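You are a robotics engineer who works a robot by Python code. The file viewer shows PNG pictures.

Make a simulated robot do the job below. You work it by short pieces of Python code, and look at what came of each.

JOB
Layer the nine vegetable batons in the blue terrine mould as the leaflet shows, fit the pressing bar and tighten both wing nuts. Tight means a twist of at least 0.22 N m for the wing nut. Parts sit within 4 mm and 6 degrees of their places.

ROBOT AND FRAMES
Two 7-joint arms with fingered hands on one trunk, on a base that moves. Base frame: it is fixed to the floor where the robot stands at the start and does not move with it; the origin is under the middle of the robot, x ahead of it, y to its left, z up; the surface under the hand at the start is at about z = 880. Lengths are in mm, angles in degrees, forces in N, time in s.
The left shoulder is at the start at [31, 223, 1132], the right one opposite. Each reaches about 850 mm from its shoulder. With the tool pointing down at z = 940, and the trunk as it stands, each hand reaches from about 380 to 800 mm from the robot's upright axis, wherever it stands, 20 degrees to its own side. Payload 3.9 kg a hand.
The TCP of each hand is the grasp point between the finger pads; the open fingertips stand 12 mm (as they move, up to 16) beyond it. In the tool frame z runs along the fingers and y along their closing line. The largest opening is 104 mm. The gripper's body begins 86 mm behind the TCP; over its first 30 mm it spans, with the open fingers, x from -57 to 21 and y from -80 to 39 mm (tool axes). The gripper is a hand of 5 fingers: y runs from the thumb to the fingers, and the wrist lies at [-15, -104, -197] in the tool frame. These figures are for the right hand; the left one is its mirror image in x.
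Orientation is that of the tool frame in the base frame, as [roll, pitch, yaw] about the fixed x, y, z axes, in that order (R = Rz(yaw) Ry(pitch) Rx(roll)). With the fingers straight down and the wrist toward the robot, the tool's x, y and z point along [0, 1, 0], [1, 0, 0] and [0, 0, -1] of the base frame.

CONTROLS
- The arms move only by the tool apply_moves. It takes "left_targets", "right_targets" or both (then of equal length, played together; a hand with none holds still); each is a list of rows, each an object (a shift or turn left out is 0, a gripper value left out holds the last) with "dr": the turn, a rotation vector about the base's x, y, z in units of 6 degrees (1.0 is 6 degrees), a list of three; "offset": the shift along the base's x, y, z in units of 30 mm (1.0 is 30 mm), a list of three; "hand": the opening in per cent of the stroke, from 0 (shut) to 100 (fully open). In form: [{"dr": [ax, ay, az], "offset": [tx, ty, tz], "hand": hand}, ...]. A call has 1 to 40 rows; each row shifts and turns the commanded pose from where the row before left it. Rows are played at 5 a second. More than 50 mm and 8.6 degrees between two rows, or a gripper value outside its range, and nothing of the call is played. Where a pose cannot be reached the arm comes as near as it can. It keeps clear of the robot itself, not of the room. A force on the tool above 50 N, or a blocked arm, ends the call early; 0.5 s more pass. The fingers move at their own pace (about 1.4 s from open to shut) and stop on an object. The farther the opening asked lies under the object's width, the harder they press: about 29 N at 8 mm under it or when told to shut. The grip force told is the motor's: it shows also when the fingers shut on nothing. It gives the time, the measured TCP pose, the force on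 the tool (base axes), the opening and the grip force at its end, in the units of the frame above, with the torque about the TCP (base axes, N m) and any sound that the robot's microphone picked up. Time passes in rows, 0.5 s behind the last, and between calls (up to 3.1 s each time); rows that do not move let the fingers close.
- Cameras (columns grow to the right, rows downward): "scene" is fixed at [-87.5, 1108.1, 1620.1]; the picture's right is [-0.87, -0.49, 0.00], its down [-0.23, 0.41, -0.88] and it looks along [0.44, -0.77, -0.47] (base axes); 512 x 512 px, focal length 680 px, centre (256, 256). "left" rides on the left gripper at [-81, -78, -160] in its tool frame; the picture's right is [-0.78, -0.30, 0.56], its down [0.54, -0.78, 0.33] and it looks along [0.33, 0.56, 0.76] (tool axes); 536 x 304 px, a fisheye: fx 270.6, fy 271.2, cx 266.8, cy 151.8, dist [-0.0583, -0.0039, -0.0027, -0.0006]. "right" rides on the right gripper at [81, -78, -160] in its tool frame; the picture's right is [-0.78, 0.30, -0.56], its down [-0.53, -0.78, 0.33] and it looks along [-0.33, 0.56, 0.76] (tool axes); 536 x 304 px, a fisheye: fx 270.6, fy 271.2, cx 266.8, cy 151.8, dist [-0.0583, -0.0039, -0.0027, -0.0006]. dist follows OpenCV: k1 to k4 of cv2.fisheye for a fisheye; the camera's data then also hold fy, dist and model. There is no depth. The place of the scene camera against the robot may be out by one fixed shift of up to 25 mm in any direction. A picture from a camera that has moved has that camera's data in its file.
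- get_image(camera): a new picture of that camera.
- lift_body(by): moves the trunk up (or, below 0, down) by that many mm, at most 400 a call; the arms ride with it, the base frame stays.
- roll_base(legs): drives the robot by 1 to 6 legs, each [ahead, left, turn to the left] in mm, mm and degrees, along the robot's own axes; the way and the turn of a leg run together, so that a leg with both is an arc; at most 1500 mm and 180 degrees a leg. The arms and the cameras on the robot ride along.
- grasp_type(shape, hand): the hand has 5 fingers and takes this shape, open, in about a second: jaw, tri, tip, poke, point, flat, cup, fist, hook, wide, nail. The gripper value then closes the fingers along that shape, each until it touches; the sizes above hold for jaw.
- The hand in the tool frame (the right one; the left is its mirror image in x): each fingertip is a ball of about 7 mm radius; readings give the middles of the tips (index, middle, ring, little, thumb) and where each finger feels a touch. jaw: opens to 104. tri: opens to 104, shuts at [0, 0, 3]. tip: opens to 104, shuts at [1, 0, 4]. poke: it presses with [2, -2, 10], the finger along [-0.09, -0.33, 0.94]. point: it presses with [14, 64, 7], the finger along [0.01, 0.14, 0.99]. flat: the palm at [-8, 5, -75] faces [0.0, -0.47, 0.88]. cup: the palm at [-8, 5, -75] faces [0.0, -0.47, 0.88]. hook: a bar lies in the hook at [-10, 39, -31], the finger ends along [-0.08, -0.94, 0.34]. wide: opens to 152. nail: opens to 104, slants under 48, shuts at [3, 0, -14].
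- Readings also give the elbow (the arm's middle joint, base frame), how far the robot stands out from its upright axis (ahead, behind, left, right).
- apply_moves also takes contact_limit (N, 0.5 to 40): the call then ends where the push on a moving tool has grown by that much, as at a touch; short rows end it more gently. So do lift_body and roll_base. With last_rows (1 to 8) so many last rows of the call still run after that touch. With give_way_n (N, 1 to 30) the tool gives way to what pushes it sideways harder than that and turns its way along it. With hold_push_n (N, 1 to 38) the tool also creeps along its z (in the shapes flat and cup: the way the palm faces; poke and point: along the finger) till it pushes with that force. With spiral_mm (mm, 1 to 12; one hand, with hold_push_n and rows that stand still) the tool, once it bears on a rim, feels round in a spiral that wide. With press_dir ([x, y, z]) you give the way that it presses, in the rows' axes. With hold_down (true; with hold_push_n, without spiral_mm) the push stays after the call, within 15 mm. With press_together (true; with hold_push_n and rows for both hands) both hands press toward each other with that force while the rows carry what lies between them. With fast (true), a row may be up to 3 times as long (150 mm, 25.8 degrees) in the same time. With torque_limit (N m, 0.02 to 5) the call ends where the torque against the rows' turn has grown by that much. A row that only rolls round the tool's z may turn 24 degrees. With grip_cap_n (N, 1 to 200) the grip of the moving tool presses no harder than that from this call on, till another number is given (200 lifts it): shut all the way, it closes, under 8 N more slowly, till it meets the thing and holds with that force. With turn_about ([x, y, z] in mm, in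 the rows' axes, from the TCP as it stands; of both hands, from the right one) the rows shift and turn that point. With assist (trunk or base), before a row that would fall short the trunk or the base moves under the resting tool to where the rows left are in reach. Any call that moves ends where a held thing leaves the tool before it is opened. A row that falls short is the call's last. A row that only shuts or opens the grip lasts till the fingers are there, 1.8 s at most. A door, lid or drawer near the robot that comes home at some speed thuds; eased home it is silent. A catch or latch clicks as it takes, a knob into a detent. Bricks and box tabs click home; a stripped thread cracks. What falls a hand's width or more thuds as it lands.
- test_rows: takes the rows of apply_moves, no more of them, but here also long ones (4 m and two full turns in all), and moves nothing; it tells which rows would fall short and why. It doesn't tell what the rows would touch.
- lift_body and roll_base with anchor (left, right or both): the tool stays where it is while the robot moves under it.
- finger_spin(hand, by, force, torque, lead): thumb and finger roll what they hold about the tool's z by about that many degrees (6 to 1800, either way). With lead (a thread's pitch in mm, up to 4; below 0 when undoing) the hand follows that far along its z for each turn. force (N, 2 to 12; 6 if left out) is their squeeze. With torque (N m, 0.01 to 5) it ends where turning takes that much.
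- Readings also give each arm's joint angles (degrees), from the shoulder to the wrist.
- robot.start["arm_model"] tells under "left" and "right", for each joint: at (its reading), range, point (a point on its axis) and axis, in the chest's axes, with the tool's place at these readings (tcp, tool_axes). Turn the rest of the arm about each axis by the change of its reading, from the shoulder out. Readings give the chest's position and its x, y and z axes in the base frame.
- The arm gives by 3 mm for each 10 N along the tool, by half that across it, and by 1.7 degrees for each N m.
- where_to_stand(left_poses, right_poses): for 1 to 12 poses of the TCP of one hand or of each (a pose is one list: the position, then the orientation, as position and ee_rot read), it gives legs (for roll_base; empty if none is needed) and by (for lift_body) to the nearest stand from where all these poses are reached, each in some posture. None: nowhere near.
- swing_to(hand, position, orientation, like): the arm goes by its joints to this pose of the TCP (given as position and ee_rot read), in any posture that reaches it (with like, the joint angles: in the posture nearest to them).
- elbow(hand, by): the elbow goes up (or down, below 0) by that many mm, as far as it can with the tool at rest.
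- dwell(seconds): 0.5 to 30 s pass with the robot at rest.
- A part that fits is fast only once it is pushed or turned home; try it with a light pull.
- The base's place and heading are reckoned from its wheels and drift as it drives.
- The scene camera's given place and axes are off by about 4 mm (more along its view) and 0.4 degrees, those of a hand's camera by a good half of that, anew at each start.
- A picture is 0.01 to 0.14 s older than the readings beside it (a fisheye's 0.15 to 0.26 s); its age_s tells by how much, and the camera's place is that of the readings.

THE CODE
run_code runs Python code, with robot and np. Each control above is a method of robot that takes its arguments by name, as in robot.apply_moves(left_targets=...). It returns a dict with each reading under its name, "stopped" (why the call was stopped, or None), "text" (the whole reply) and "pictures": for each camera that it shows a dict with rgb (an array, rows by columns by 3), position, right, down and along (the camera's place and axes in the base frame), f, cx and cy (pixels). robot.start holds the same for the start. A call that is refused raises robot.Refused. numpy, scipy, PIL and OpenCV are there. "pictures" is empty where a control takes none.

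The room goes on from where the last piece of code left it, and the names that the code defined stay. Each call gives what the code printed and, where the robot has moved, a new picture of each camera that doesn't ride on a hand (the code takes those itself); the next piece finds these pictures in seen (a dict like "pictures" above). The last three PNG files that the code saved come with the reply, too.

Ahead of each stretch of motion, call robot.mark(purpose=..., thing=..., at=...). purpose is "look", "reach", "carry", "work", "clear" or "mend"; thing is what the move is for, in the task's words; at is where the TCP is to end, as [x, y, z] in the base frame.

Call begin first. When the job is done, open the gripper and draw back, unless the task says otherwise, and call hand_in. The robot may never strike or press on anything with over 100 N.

Request:
begin()

```text
The code runs in /workdir/runs/start0.
time: 0.0
left_position: [489.3, 314.8, 1197.9]
left_ee_rot: [-179.9, 0.1, 90.0]
left_force: [0.9, 0.5, -0.4]
left_moment: [0.0, -0.01, 0.0]
left_finger_gap: 103.8
left_gripper_force: 0.1
left_shape: jaw
left_fingertips: [[-6.0, 58.4, 3.0], [10.9, 58.8, 3.3], [28.2, 59.6, 0.0], [43.4, 56.9, -19.3], [0.4, -59.4, 2.3]]
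left_joint angles: [94.7, 47.7, -36.3, 95.8, 66.6, -115.2, 31.3]
left_elbow: [258.9, 454.9, 1152.5]
right_position: [424.6, -98.1, 1222.8]
right_ee_rot: [-180.0, 0.0, 90.0]
right_force: [-1.0, -0.6, 0.1]
right_moment: [0.02, 0.01, -0.01]
right_finger_gap: 103.9
right_gripper_force: 0.1
right_shape: jaw
right_fingertips: [[5.8, 58.0, 2.9], [-11.4, 58.4, 4.5], [-28.7, 59.2, 0.1], [-42.6, 57.0, -19.0], [0.2, -58.8, 2.3]]
right_joint angles: [115.9, 28.4, -59.4, 103.3, 81.2, -115.2, 69.3]
right_elbow: [303.2, -362.5, 1254.7]
trunk travel left (down, up): [-250.0, 141.0]
robot x, y, heading: [-0.7, 1.5, 0.1]
stands out: [566.0, 393.0, 538.0, 437.0]
chest position: [-6.9, 0.7, 1135.2]
chest axes: [[0.9972, -0.0001, -0.0745], [0.0, 1.0, -0.0009], [0.0745, 0.0009, 0.9972]]
at 0 s; pictures: scene
```

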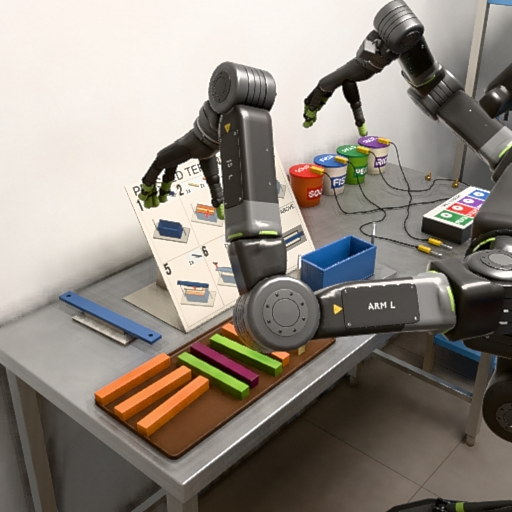

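```python
from PIL import Image
import json
print(robot.start.keys())
print(robot.start['arm_model'])
def save(p,name,s=2):
    im=Image.fromarray(p['rgb']); im=im.resize((im.width*s,im.height*s),Image.LANCZOS); im.save(name)
def info(p): return {k:v for k,v in p.items() if k!='rgb'}
P0={}
for c in ['scene','left','right']:
    r=robot.get_image(camera=c)
    p=r['pictures'][c]; P0[c]=p
    print(c,info(p))
    save(p,c+'0.png',2 if c=='scene' else 3)
```

```text
dict_keys(['stopped', 'text', 'time', 'left_position', 'left_ee_rot', 'left_force', 'left_moment', 'left_finger_gap', 'left_gripper_force', 'left_shape', 'left_fingertips', 'left_joint angles', 'left_elbow', 'right_position', 'right_ee_rot', 'right_force', 'right_moment', 'right_finger_gap', 'right_gripper_force', 'right_shape', 'right_fingertips', 'right_joint angles', 'right_elbow', 'trunk travel left (down, up)', 'robot x, y, heading', 'stands out', 'chest position', 'chest axes', 'pictures', 'arm_model'])
{'left': {'at': [94.73, 47.71, -36.28, 95.76, 66.61, -115.22, 31.34], 'range': [[-66.0, 170.0], [-23.0, 147.0], [-147.0, 147.0], [2.0, 144.0], [-164.0, 164.0], [-115.0, 115.0], [-172.0, 172.0]], 'point': [[38.3, 152.6, 0.7], [38.3, 222.1, 0.7], [104.2, 294.8, 6.3], [265.3, 456.4, 36.2], [308.4, 424.8, 119.3], [369.9, 327.9, 289.9], [406.2, 327.9, 248.6]], 'axis': [[0.0001, -1.0, -0.0009], [-0.0839, -0.0009, 0.9965], [-0.6705, -0.7397, -0.0571], [0.6439, -0.542, -0.5401], [-0.2994, 0.4711, -0.8297], [-0.3906, -0.8539, -0.3439], [-0.66, -0.0006, 0.7513]], 'slides': [False, False, False, False, False, False, False], 'tcp': [488.9, 313.1, 101.1], 'tool_axes': [[-0.0001, 1.0, 0.0008], [0.9972, 0.0, 0.075], [0.075, 0.0008, -0.9972]]}, 'right': {'at': [115.86, 28.42, -59.38, 103.29, 81.22, -115.21, 69.29], 'range':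 [[-66.0, 170.0], [-23.0, 147.0], [-147.0, 147.0], [2.0, 144.0], [-164.0, 164.0], [-115.0, 115.0], [-172.0, 172.0]], 'point': [[38.3, -154.5, 0.4], [38.3, -224.0, 0.3], [116.0, -270.8, 38.1], [300.3, -364.9, 139.0], [312.5, -288.9, 200.9], [304.2, -115.0, 310.4], [340.5, -115.0, 269.1]], 'axis': [[0.0001, -1.0, -0.0009], [0.4374, 0.0008, -0.8992], [0.7909, -0.4763, 0.3843], [-0.5944, -0.4486, 0.6674], [-0.0403, 0.8455, 0.5325], [0.703, -0.3547, 0.6165], [0.6596, 0.0009, -0.7516]], 'slides': [False, False, False, False, False, False, False], 'tcp': [423.0, -99.8, 121.5], 'tool_axes': [[0.0003, 1.0, 0.0015], [0.9972, -0.0004, 0.0745], [0.0745, 0.0015, -0.9972]]}}
scene {'position': array([ -87.5, 1108.1, 1620.1]), 'right': array([-0.87  , -0.4931,  0.    ]), 'down': array([-0.2306,  0.4069, -0.8839]), 'along': array([ 0.4359, -0.7689, -0.4677]), 'f': 680.0, 'cx': 256.0, 'cy': 256.0, 'age_s': 0.122}
left {'position': array([ 414.4,  232.5, 1357.2]), 'right': array([-0.2976, -0.776 , -0.5561]), 'down': array([-0.7769,  0.5354, -0.3315]), 'along': array([ 0.5549,  0.3333, -0.7622]), 'f': 270.6, 'cx': 266.8, 'cy': 151.8, 'fy': 271.2, 'dist': array([-0.0583, -0.0039, -0.0027, -0.0006]), 'model': 'fisheye', 'age_s': 0.249}
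right {'position': array([ 348.9,  -16.5, 1384. ]), 'right': array([ 0.2966, -0.7764,  0.5561]), 'down': array([-0.7772, -0.5346, -0.3319]), 'along': array([ 0.555 , -0.3338, -0.762 ]), 'f': 270.6, 'cx': 266.8, 'cy': 151.8, 'fy': 271.2, 'dist': array([-0.0583, -0.0039, -0.0027, -0.0006]), 'model': 'fisheye', 'age_s': 0.214}
at 0 s; pictures: scene0.png, left0.png, right0.png
```

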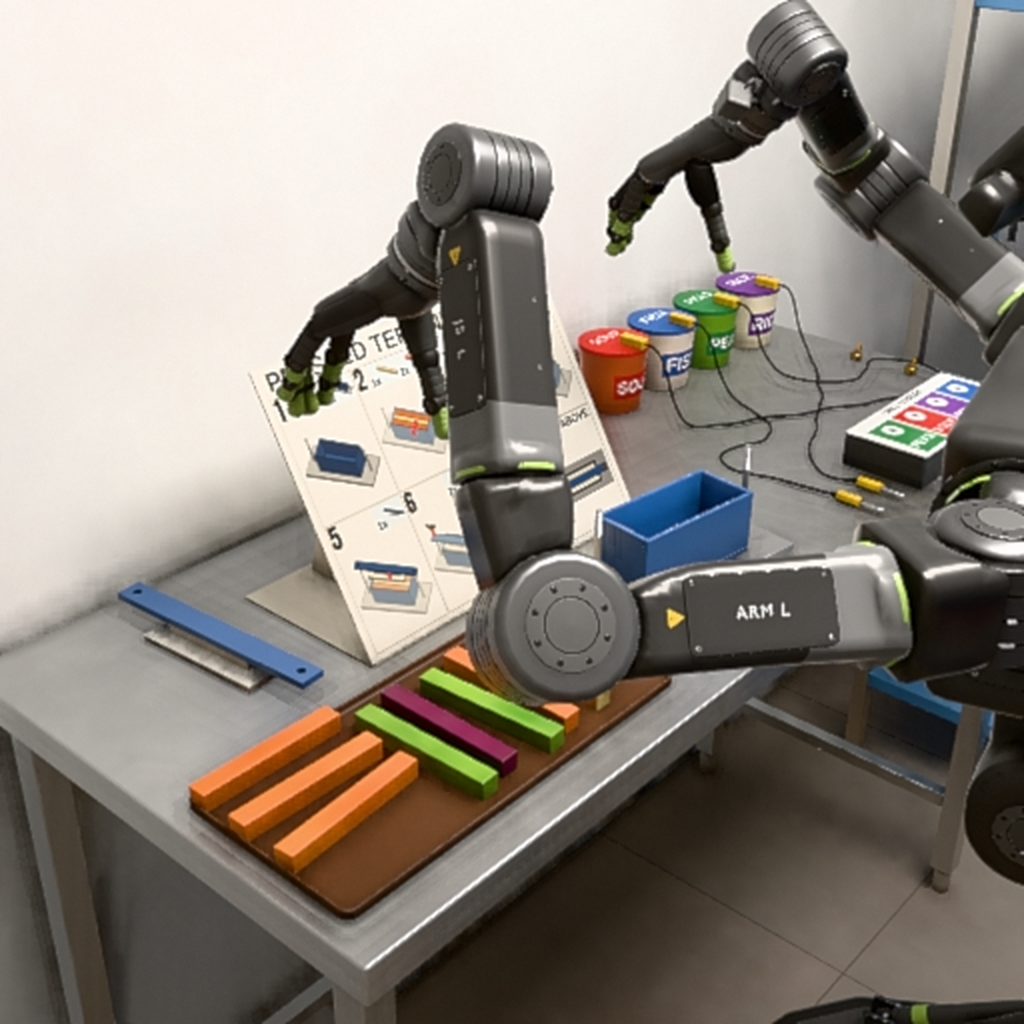

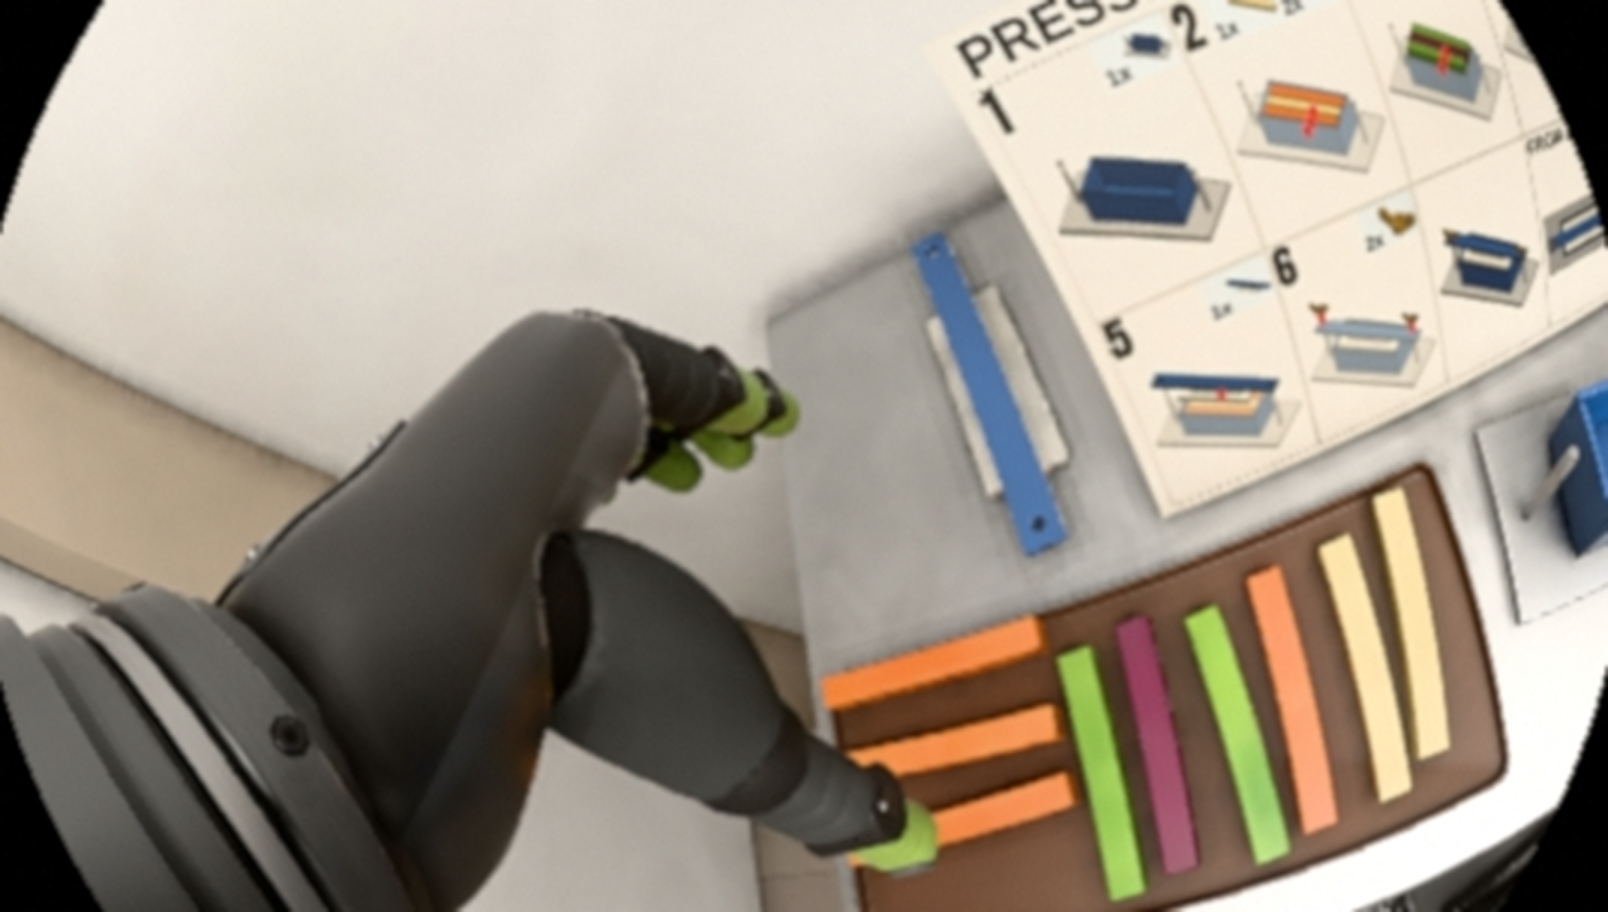

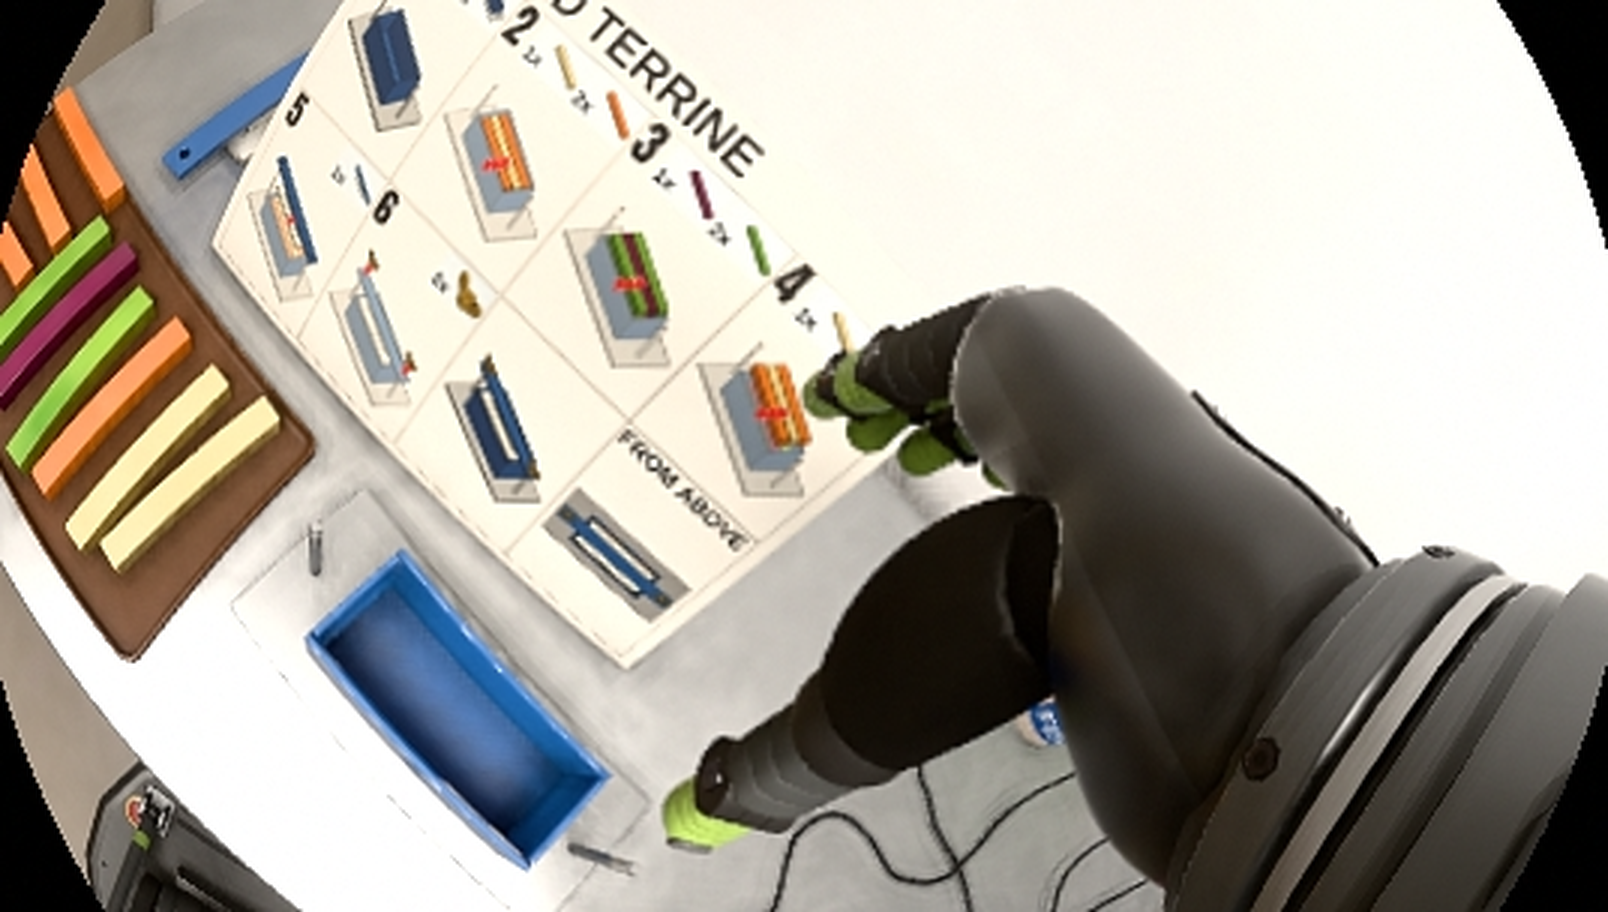

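```python
import cv2
from scipy.spatial.transform import Rotation as Rot
from scipy.optimize import least_squares
np.set_printoptions(precision=2,suppress=True,linewidth=160)
def proj(p,X):
    X=np.asarray(X,float); d=X-p['position']
    x=d@p['right']; y=d@p['down']; z=d@p['along']
    if p.get('model')=='fisheye':
        r=np.hypot(x,y)+1e-12; th=np.arctan2(r,z); k=p['dist']
        td=th*(1+k[0]*th**2+k[1]*th**4+k[2]*th**6+k[3]*th**8)
        td=np.where(th>1.45,100,td)
        return np.stack([p['cx']+p['f']*td*x/r,p['cy']+p['fy']*td*y/r],-1)
    return np.stack([p['cx']+p['f']*x/z,p['cy']+p['f']*y/z],-1)
def ray(p,uv):
    u,v=uv
    if p.get('model')=='fisheye':
        a=(u-p['cx'])/p['f']; b=(v-p['cy'])/p['fy']; td=np.hypot(a,b)+1e-12; th=td; k=p['dist']
        for i in range(30):
            f=th*(1+k[0]*th**2+k[1]*th**4+k[2]*th**6+k[3]*th**8)-td
            th-=f/(1+3*k[0]*th**2+5*k[1]*th**4+7*k[2]*th**6+9*k[3]*th**8)
        d=np.sin(th)*(a/td*p['right']+b/td*p['down'])+np.cos(th)*p['along']
    else:
        d=(u-p['cx'])/p['f']*p['right']+(v-p['cy'])/p['f']*p['down']+p['along']
    return d/np.linalg.norm(d)
def onz(p,uv,z):
    d=ray(p,uv); return p['position']+d*(z-p['position'][2])/d[2]
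def tri(obs):
    A=np.zeros((3,3)); b=np.zeros(3)
    for p,uv in obs:
        d=ray(p,uv); M=np.eye(3)-np.outer(d,d); A+=M; b+=M@p['position']
    X=np.linalg.solve(A,b)
    return X,[np.linalg.norm(np.cross(X-p['position'],ray(p,uv))).round(1) for p,uv in obs]
def ortho(p,z,x0,x1,y0,y1,s=2,grid=50):
    # image: up=+x, left=+y
    H=int((x1-x0)*s);W=int((y1-y0)*s)
    xs=x1-(np.arange(H)+.5)/s; ys=y1-(np.arange(W)+.5)/s
    X=np.stack([np.repeat(xs[:,None],W,1),np.repeat(ys[None],H,0),np.full((H,W),z)],-1)
    uv=proj(p,X).astype(np.float32)
    im=cv2.remap(p['rgb'],uv[...,0],uv[...,1],cv2.INTER_CUBIC)
    if grid:
        ov=im.copy()
        for x in np.arange(np.ceil(x0/grid)*grid,x1,grid):
            r=int((x1-x)*s); cv2.line(ov,(0,r),(W,r),(0,255,255),1); cv2.putText(im,str(int(x)),(2,r-2),0,0.45,(255,0,0),1); cv2.putText(ov,str(int(x)),(2,r-2),0,0.45,(255,0,0),1)
        for y in np.arange(np.ceil(y0/grid)*grid,y1,grid):
            c=int((y1-y)*s); cv2.line(ov,(c,0),(c,H),(0,255,255),1); cv2.putText(im,str(int(y)),(c+2,12),0,0.45,(255,0,0),1); cv2.putText(ov,str(int(y)),(c+2,12),0,0.45,(255,0,0),1)
        im=cv2.addWeighted(im,0.6,ov,0.4,0)
    return im
def sv(im,name): Image.fromarray(im).save(name)
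for c in ['scene','left','right']:
    sv(ortho(P0[c],900,250,850,-250 if c!='scene' else -600,700,s=1.6 if c!='scene' else 1.2),'o_'+c+'.png')
```

```text
at 0 s; pictures: o_scene.png, o_left.png, o_right.png
```

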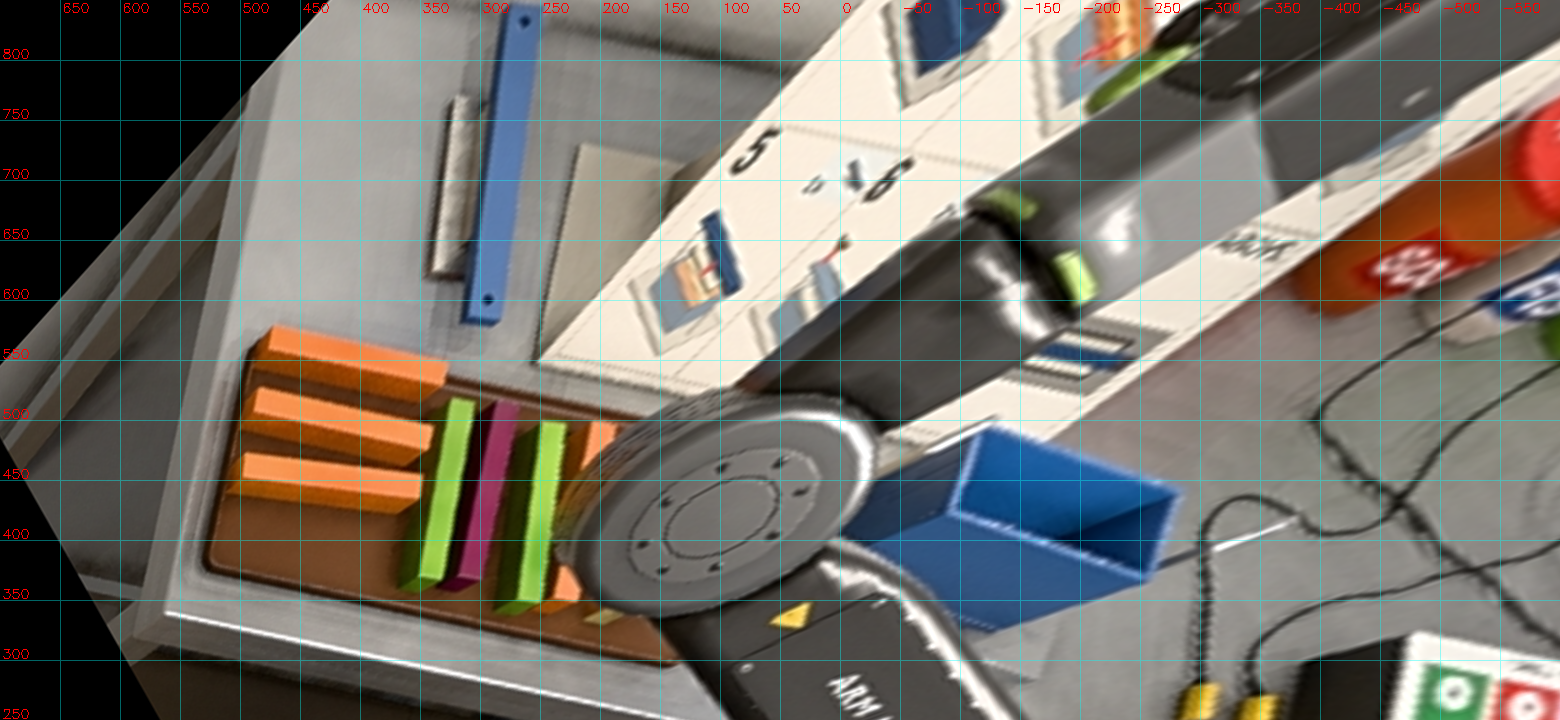

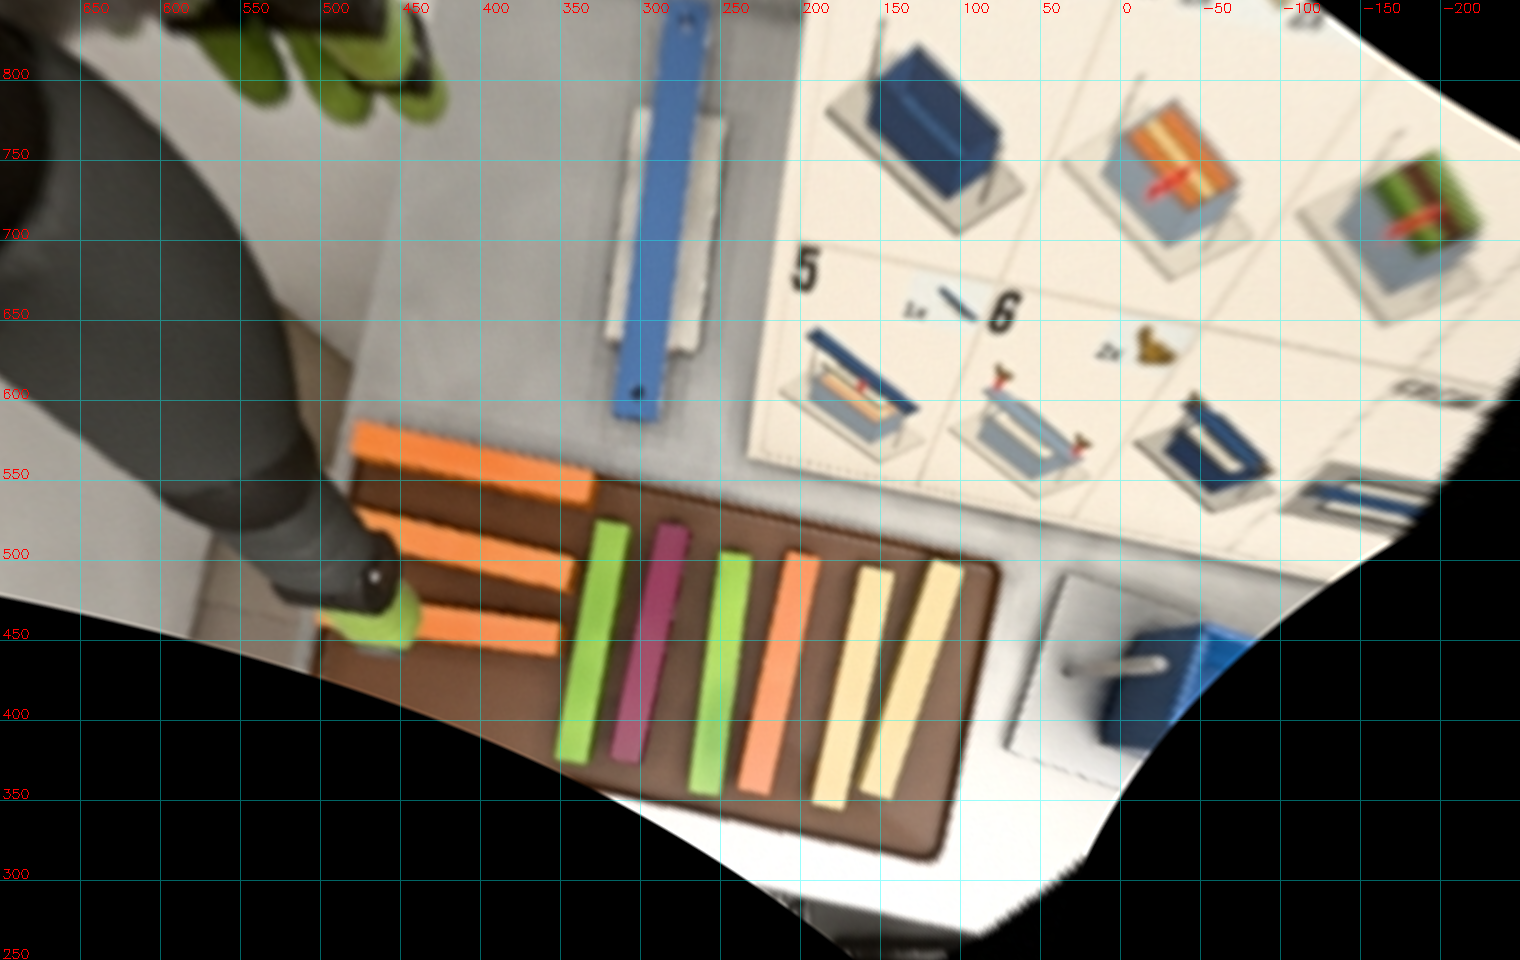

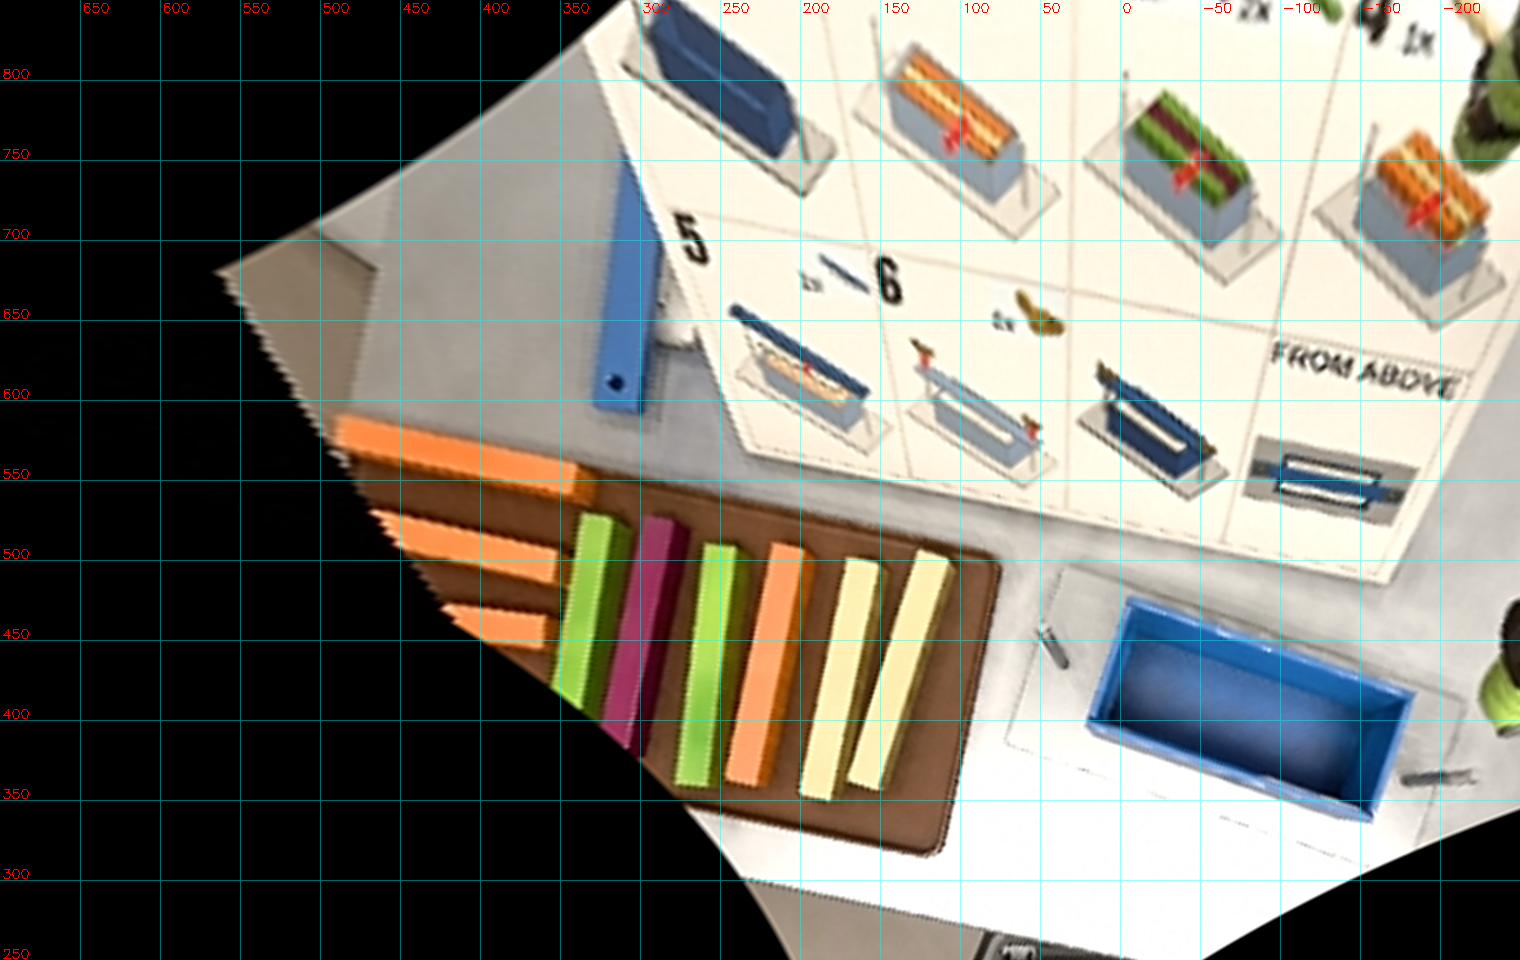

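```python
def crop(p,u0,v0,u1,v1,s,name=None,step=10):
    im=cv2.resize(p['rgb'][v0:v1,u0:u1],None,fx=s,fy=s,interpolation=cv2.INTER_CUBIC)
    if step:
        for u in range((u0//step+1)*step,u1,step):
            c=int((u-u0+.5)*s); cv2.line(im,(c,0),(c,8),(255,0,0),1); cv2.putText(im,str(u),(c-12,20),0,0.4,(255,0,0),1)
        for v in range((v0//step+1)*step,v1,step):
            r=int((v-v0+.5)*s); cv2.line(im,(0,r),(8,r),(255,0,0),1); cv2.putText(im,str(v),(10,r+4),0,0.4,(255,0,0),1)
    if name: sv(im,name)
    return im
crop(P0['scene'],280,120,512,300,6,'a.png')
crop(P0['right'],60,0,310,230,5,'b.png')
crop(P0['scene'],40,270,260,470,6,'c.png')
```

```text
at 0 s; pictures: a.png, b.png, c.png
```

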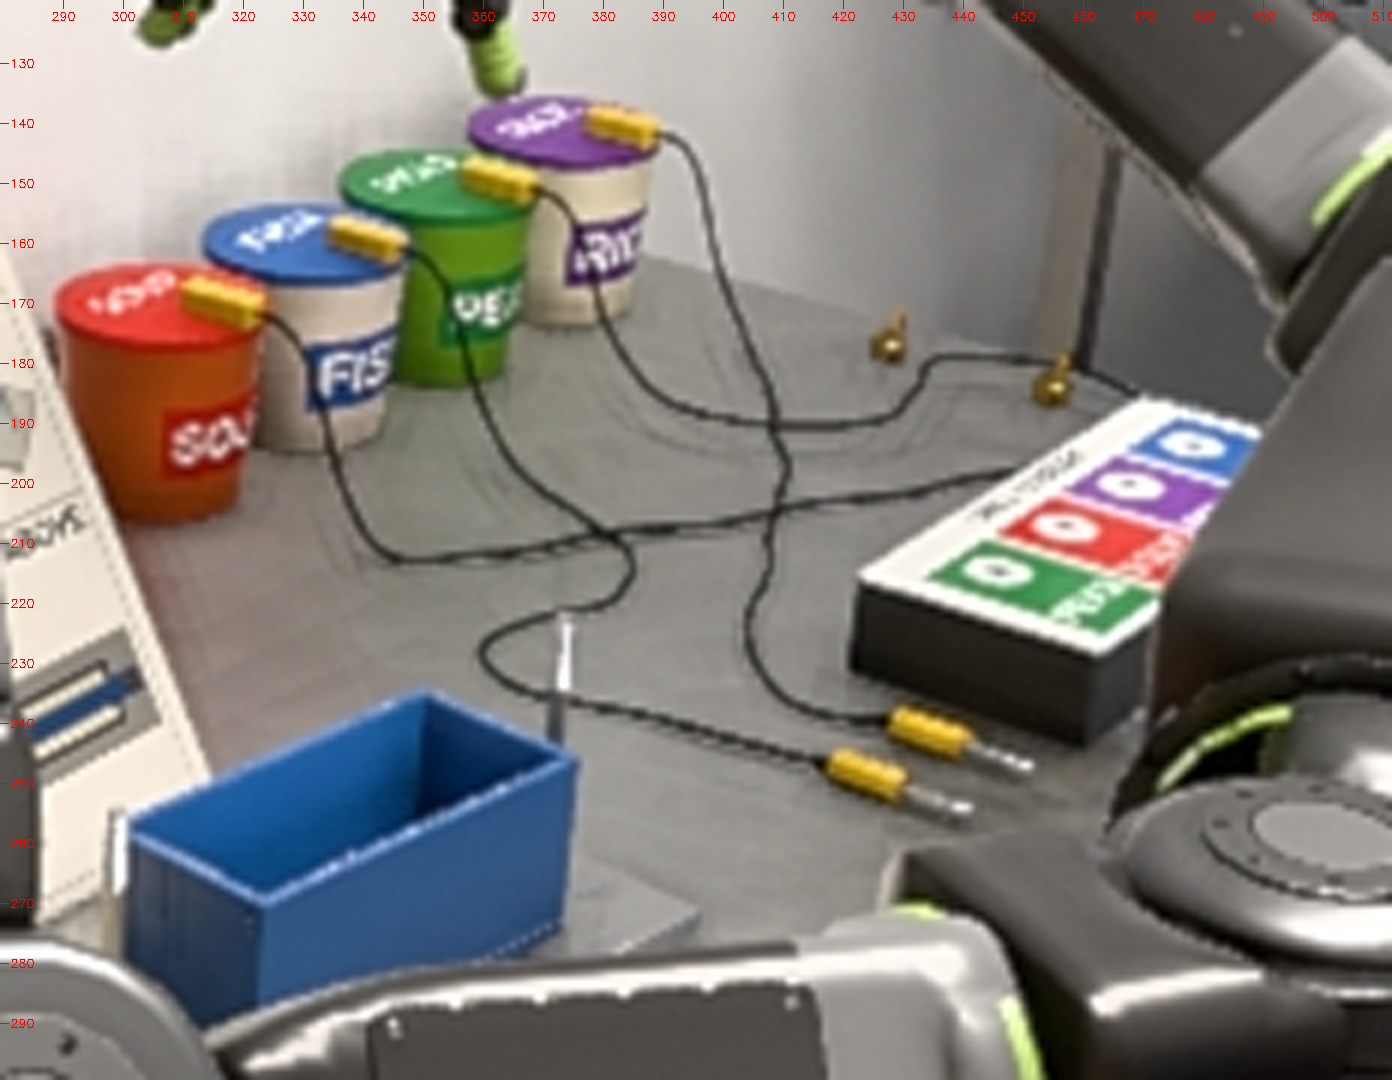

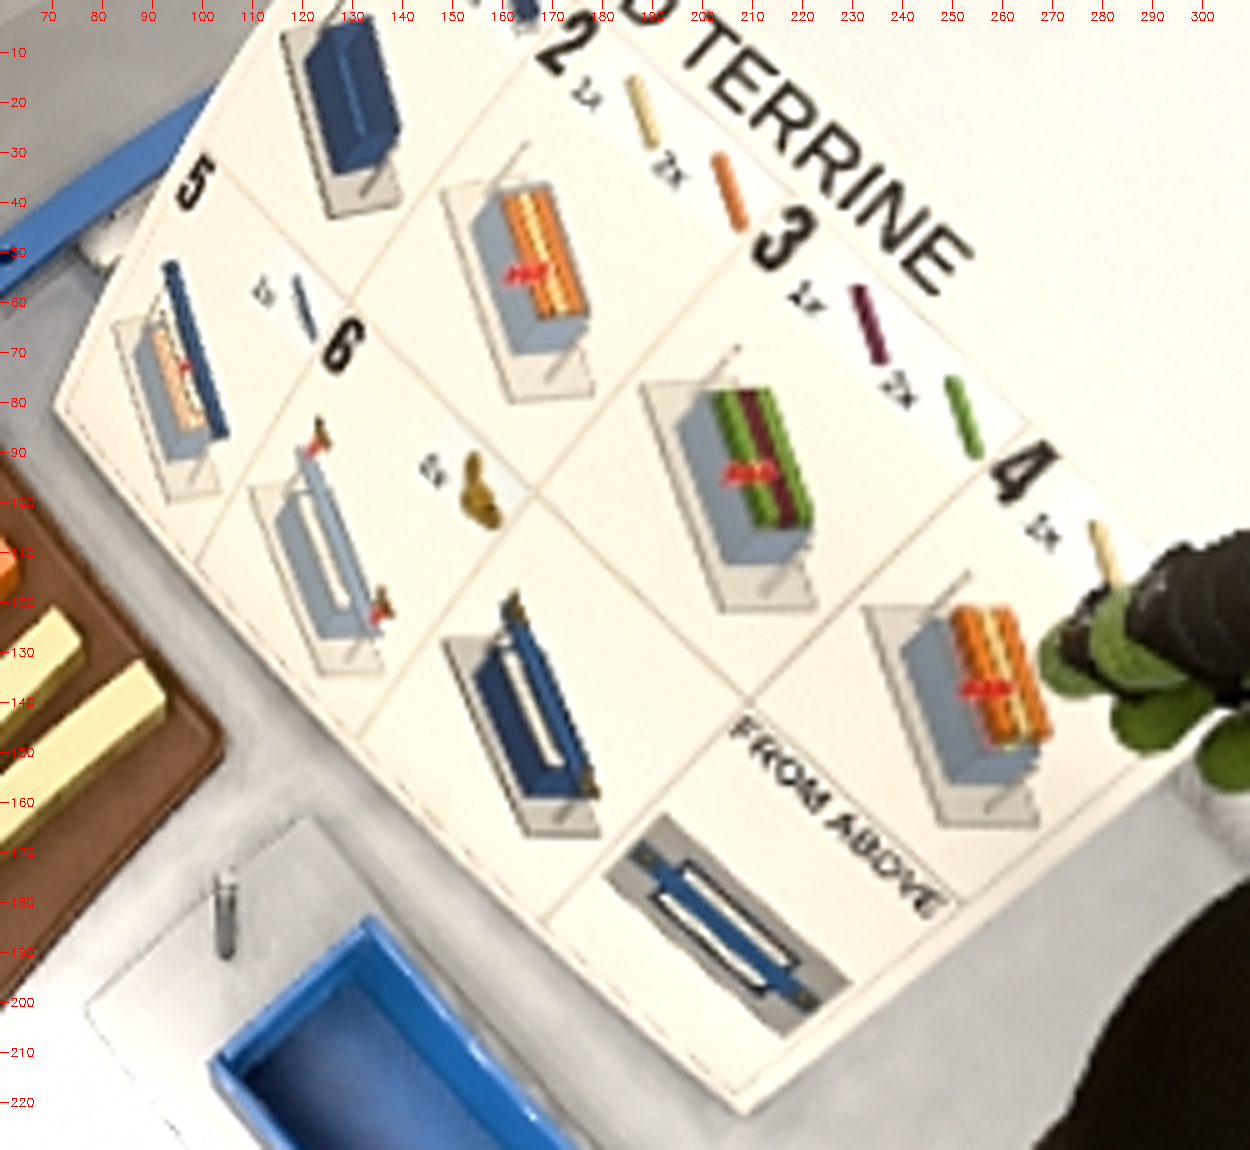

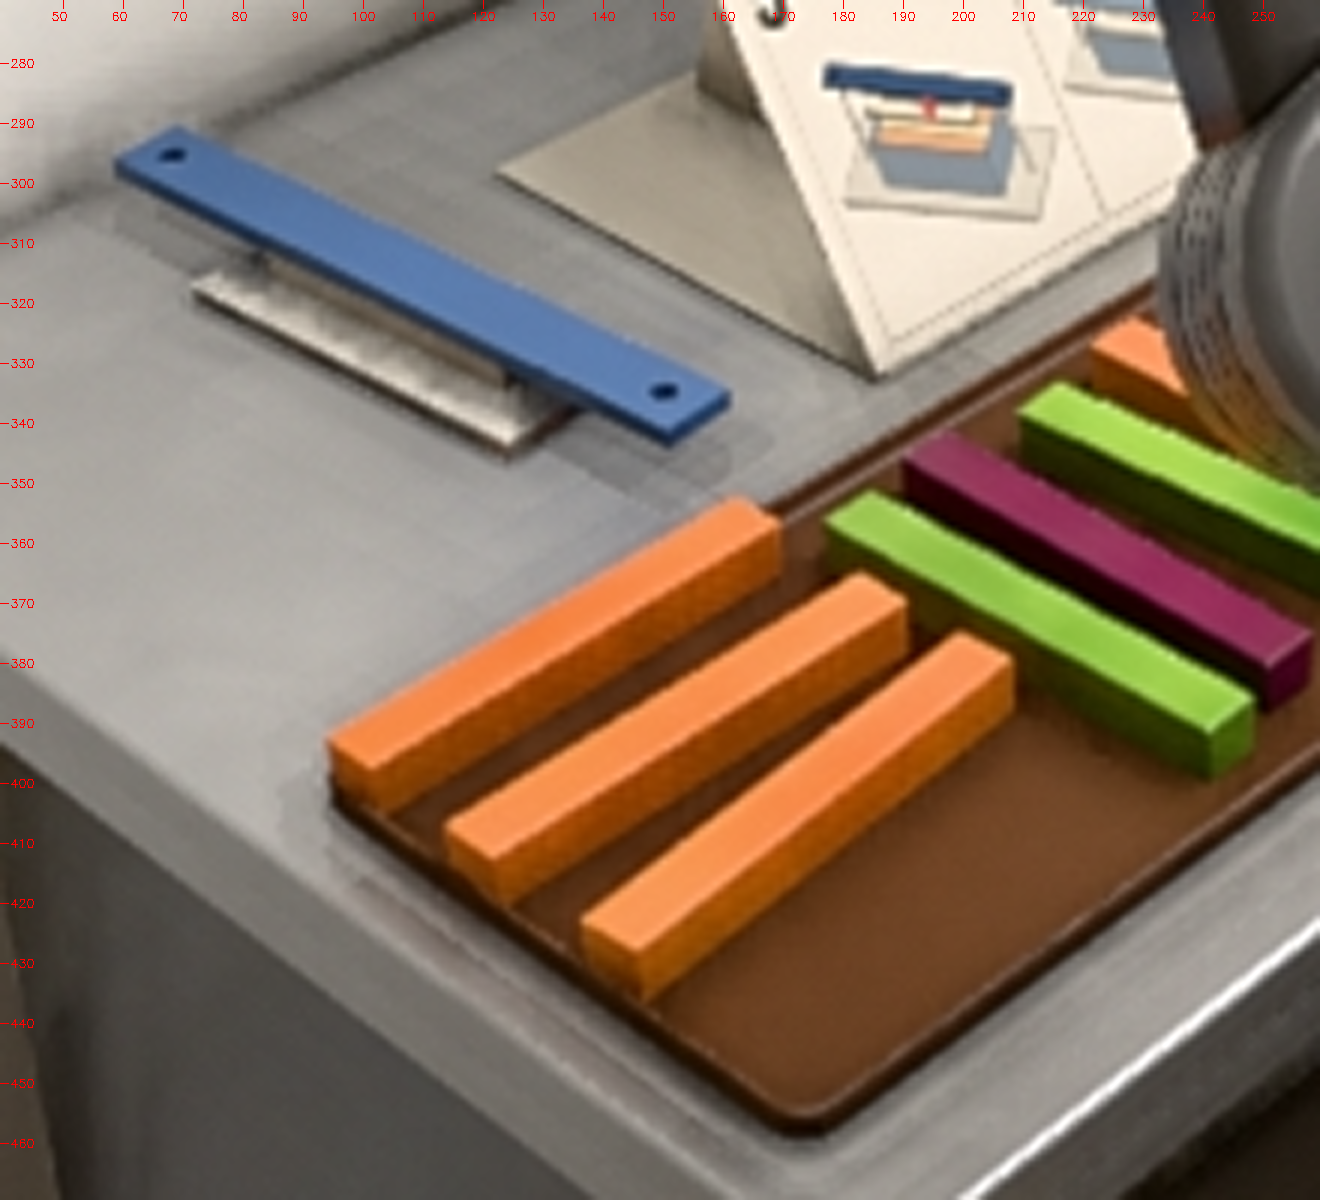

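```python
crop(P0['left'],265,140,536,304,6,'a.png')
crop(P0['right'],0,20,130,230,6,'b.png')
crop(P0['right'],65,150,235,304,8,'c.png')
for uv in [(427.5,179.5),(455,186.5)]:
    print([onz(P0['scene'],uv,z) for z in (880,890,900)])
```

```text
[array([ 399.7, -779.1,  880. ]), array([ 393.12, -753.6 ,  890.  ]), array([ 386.54, -728.1 ,  900.  ])]
[array([ 314.29, -764.49,  880.  ]), array([ 308.87, -739.19,  890.  ]), array([ 303.44, -713.89,  900.  ])]
at 0 s; pictures: a.png, b.png, c.png
```

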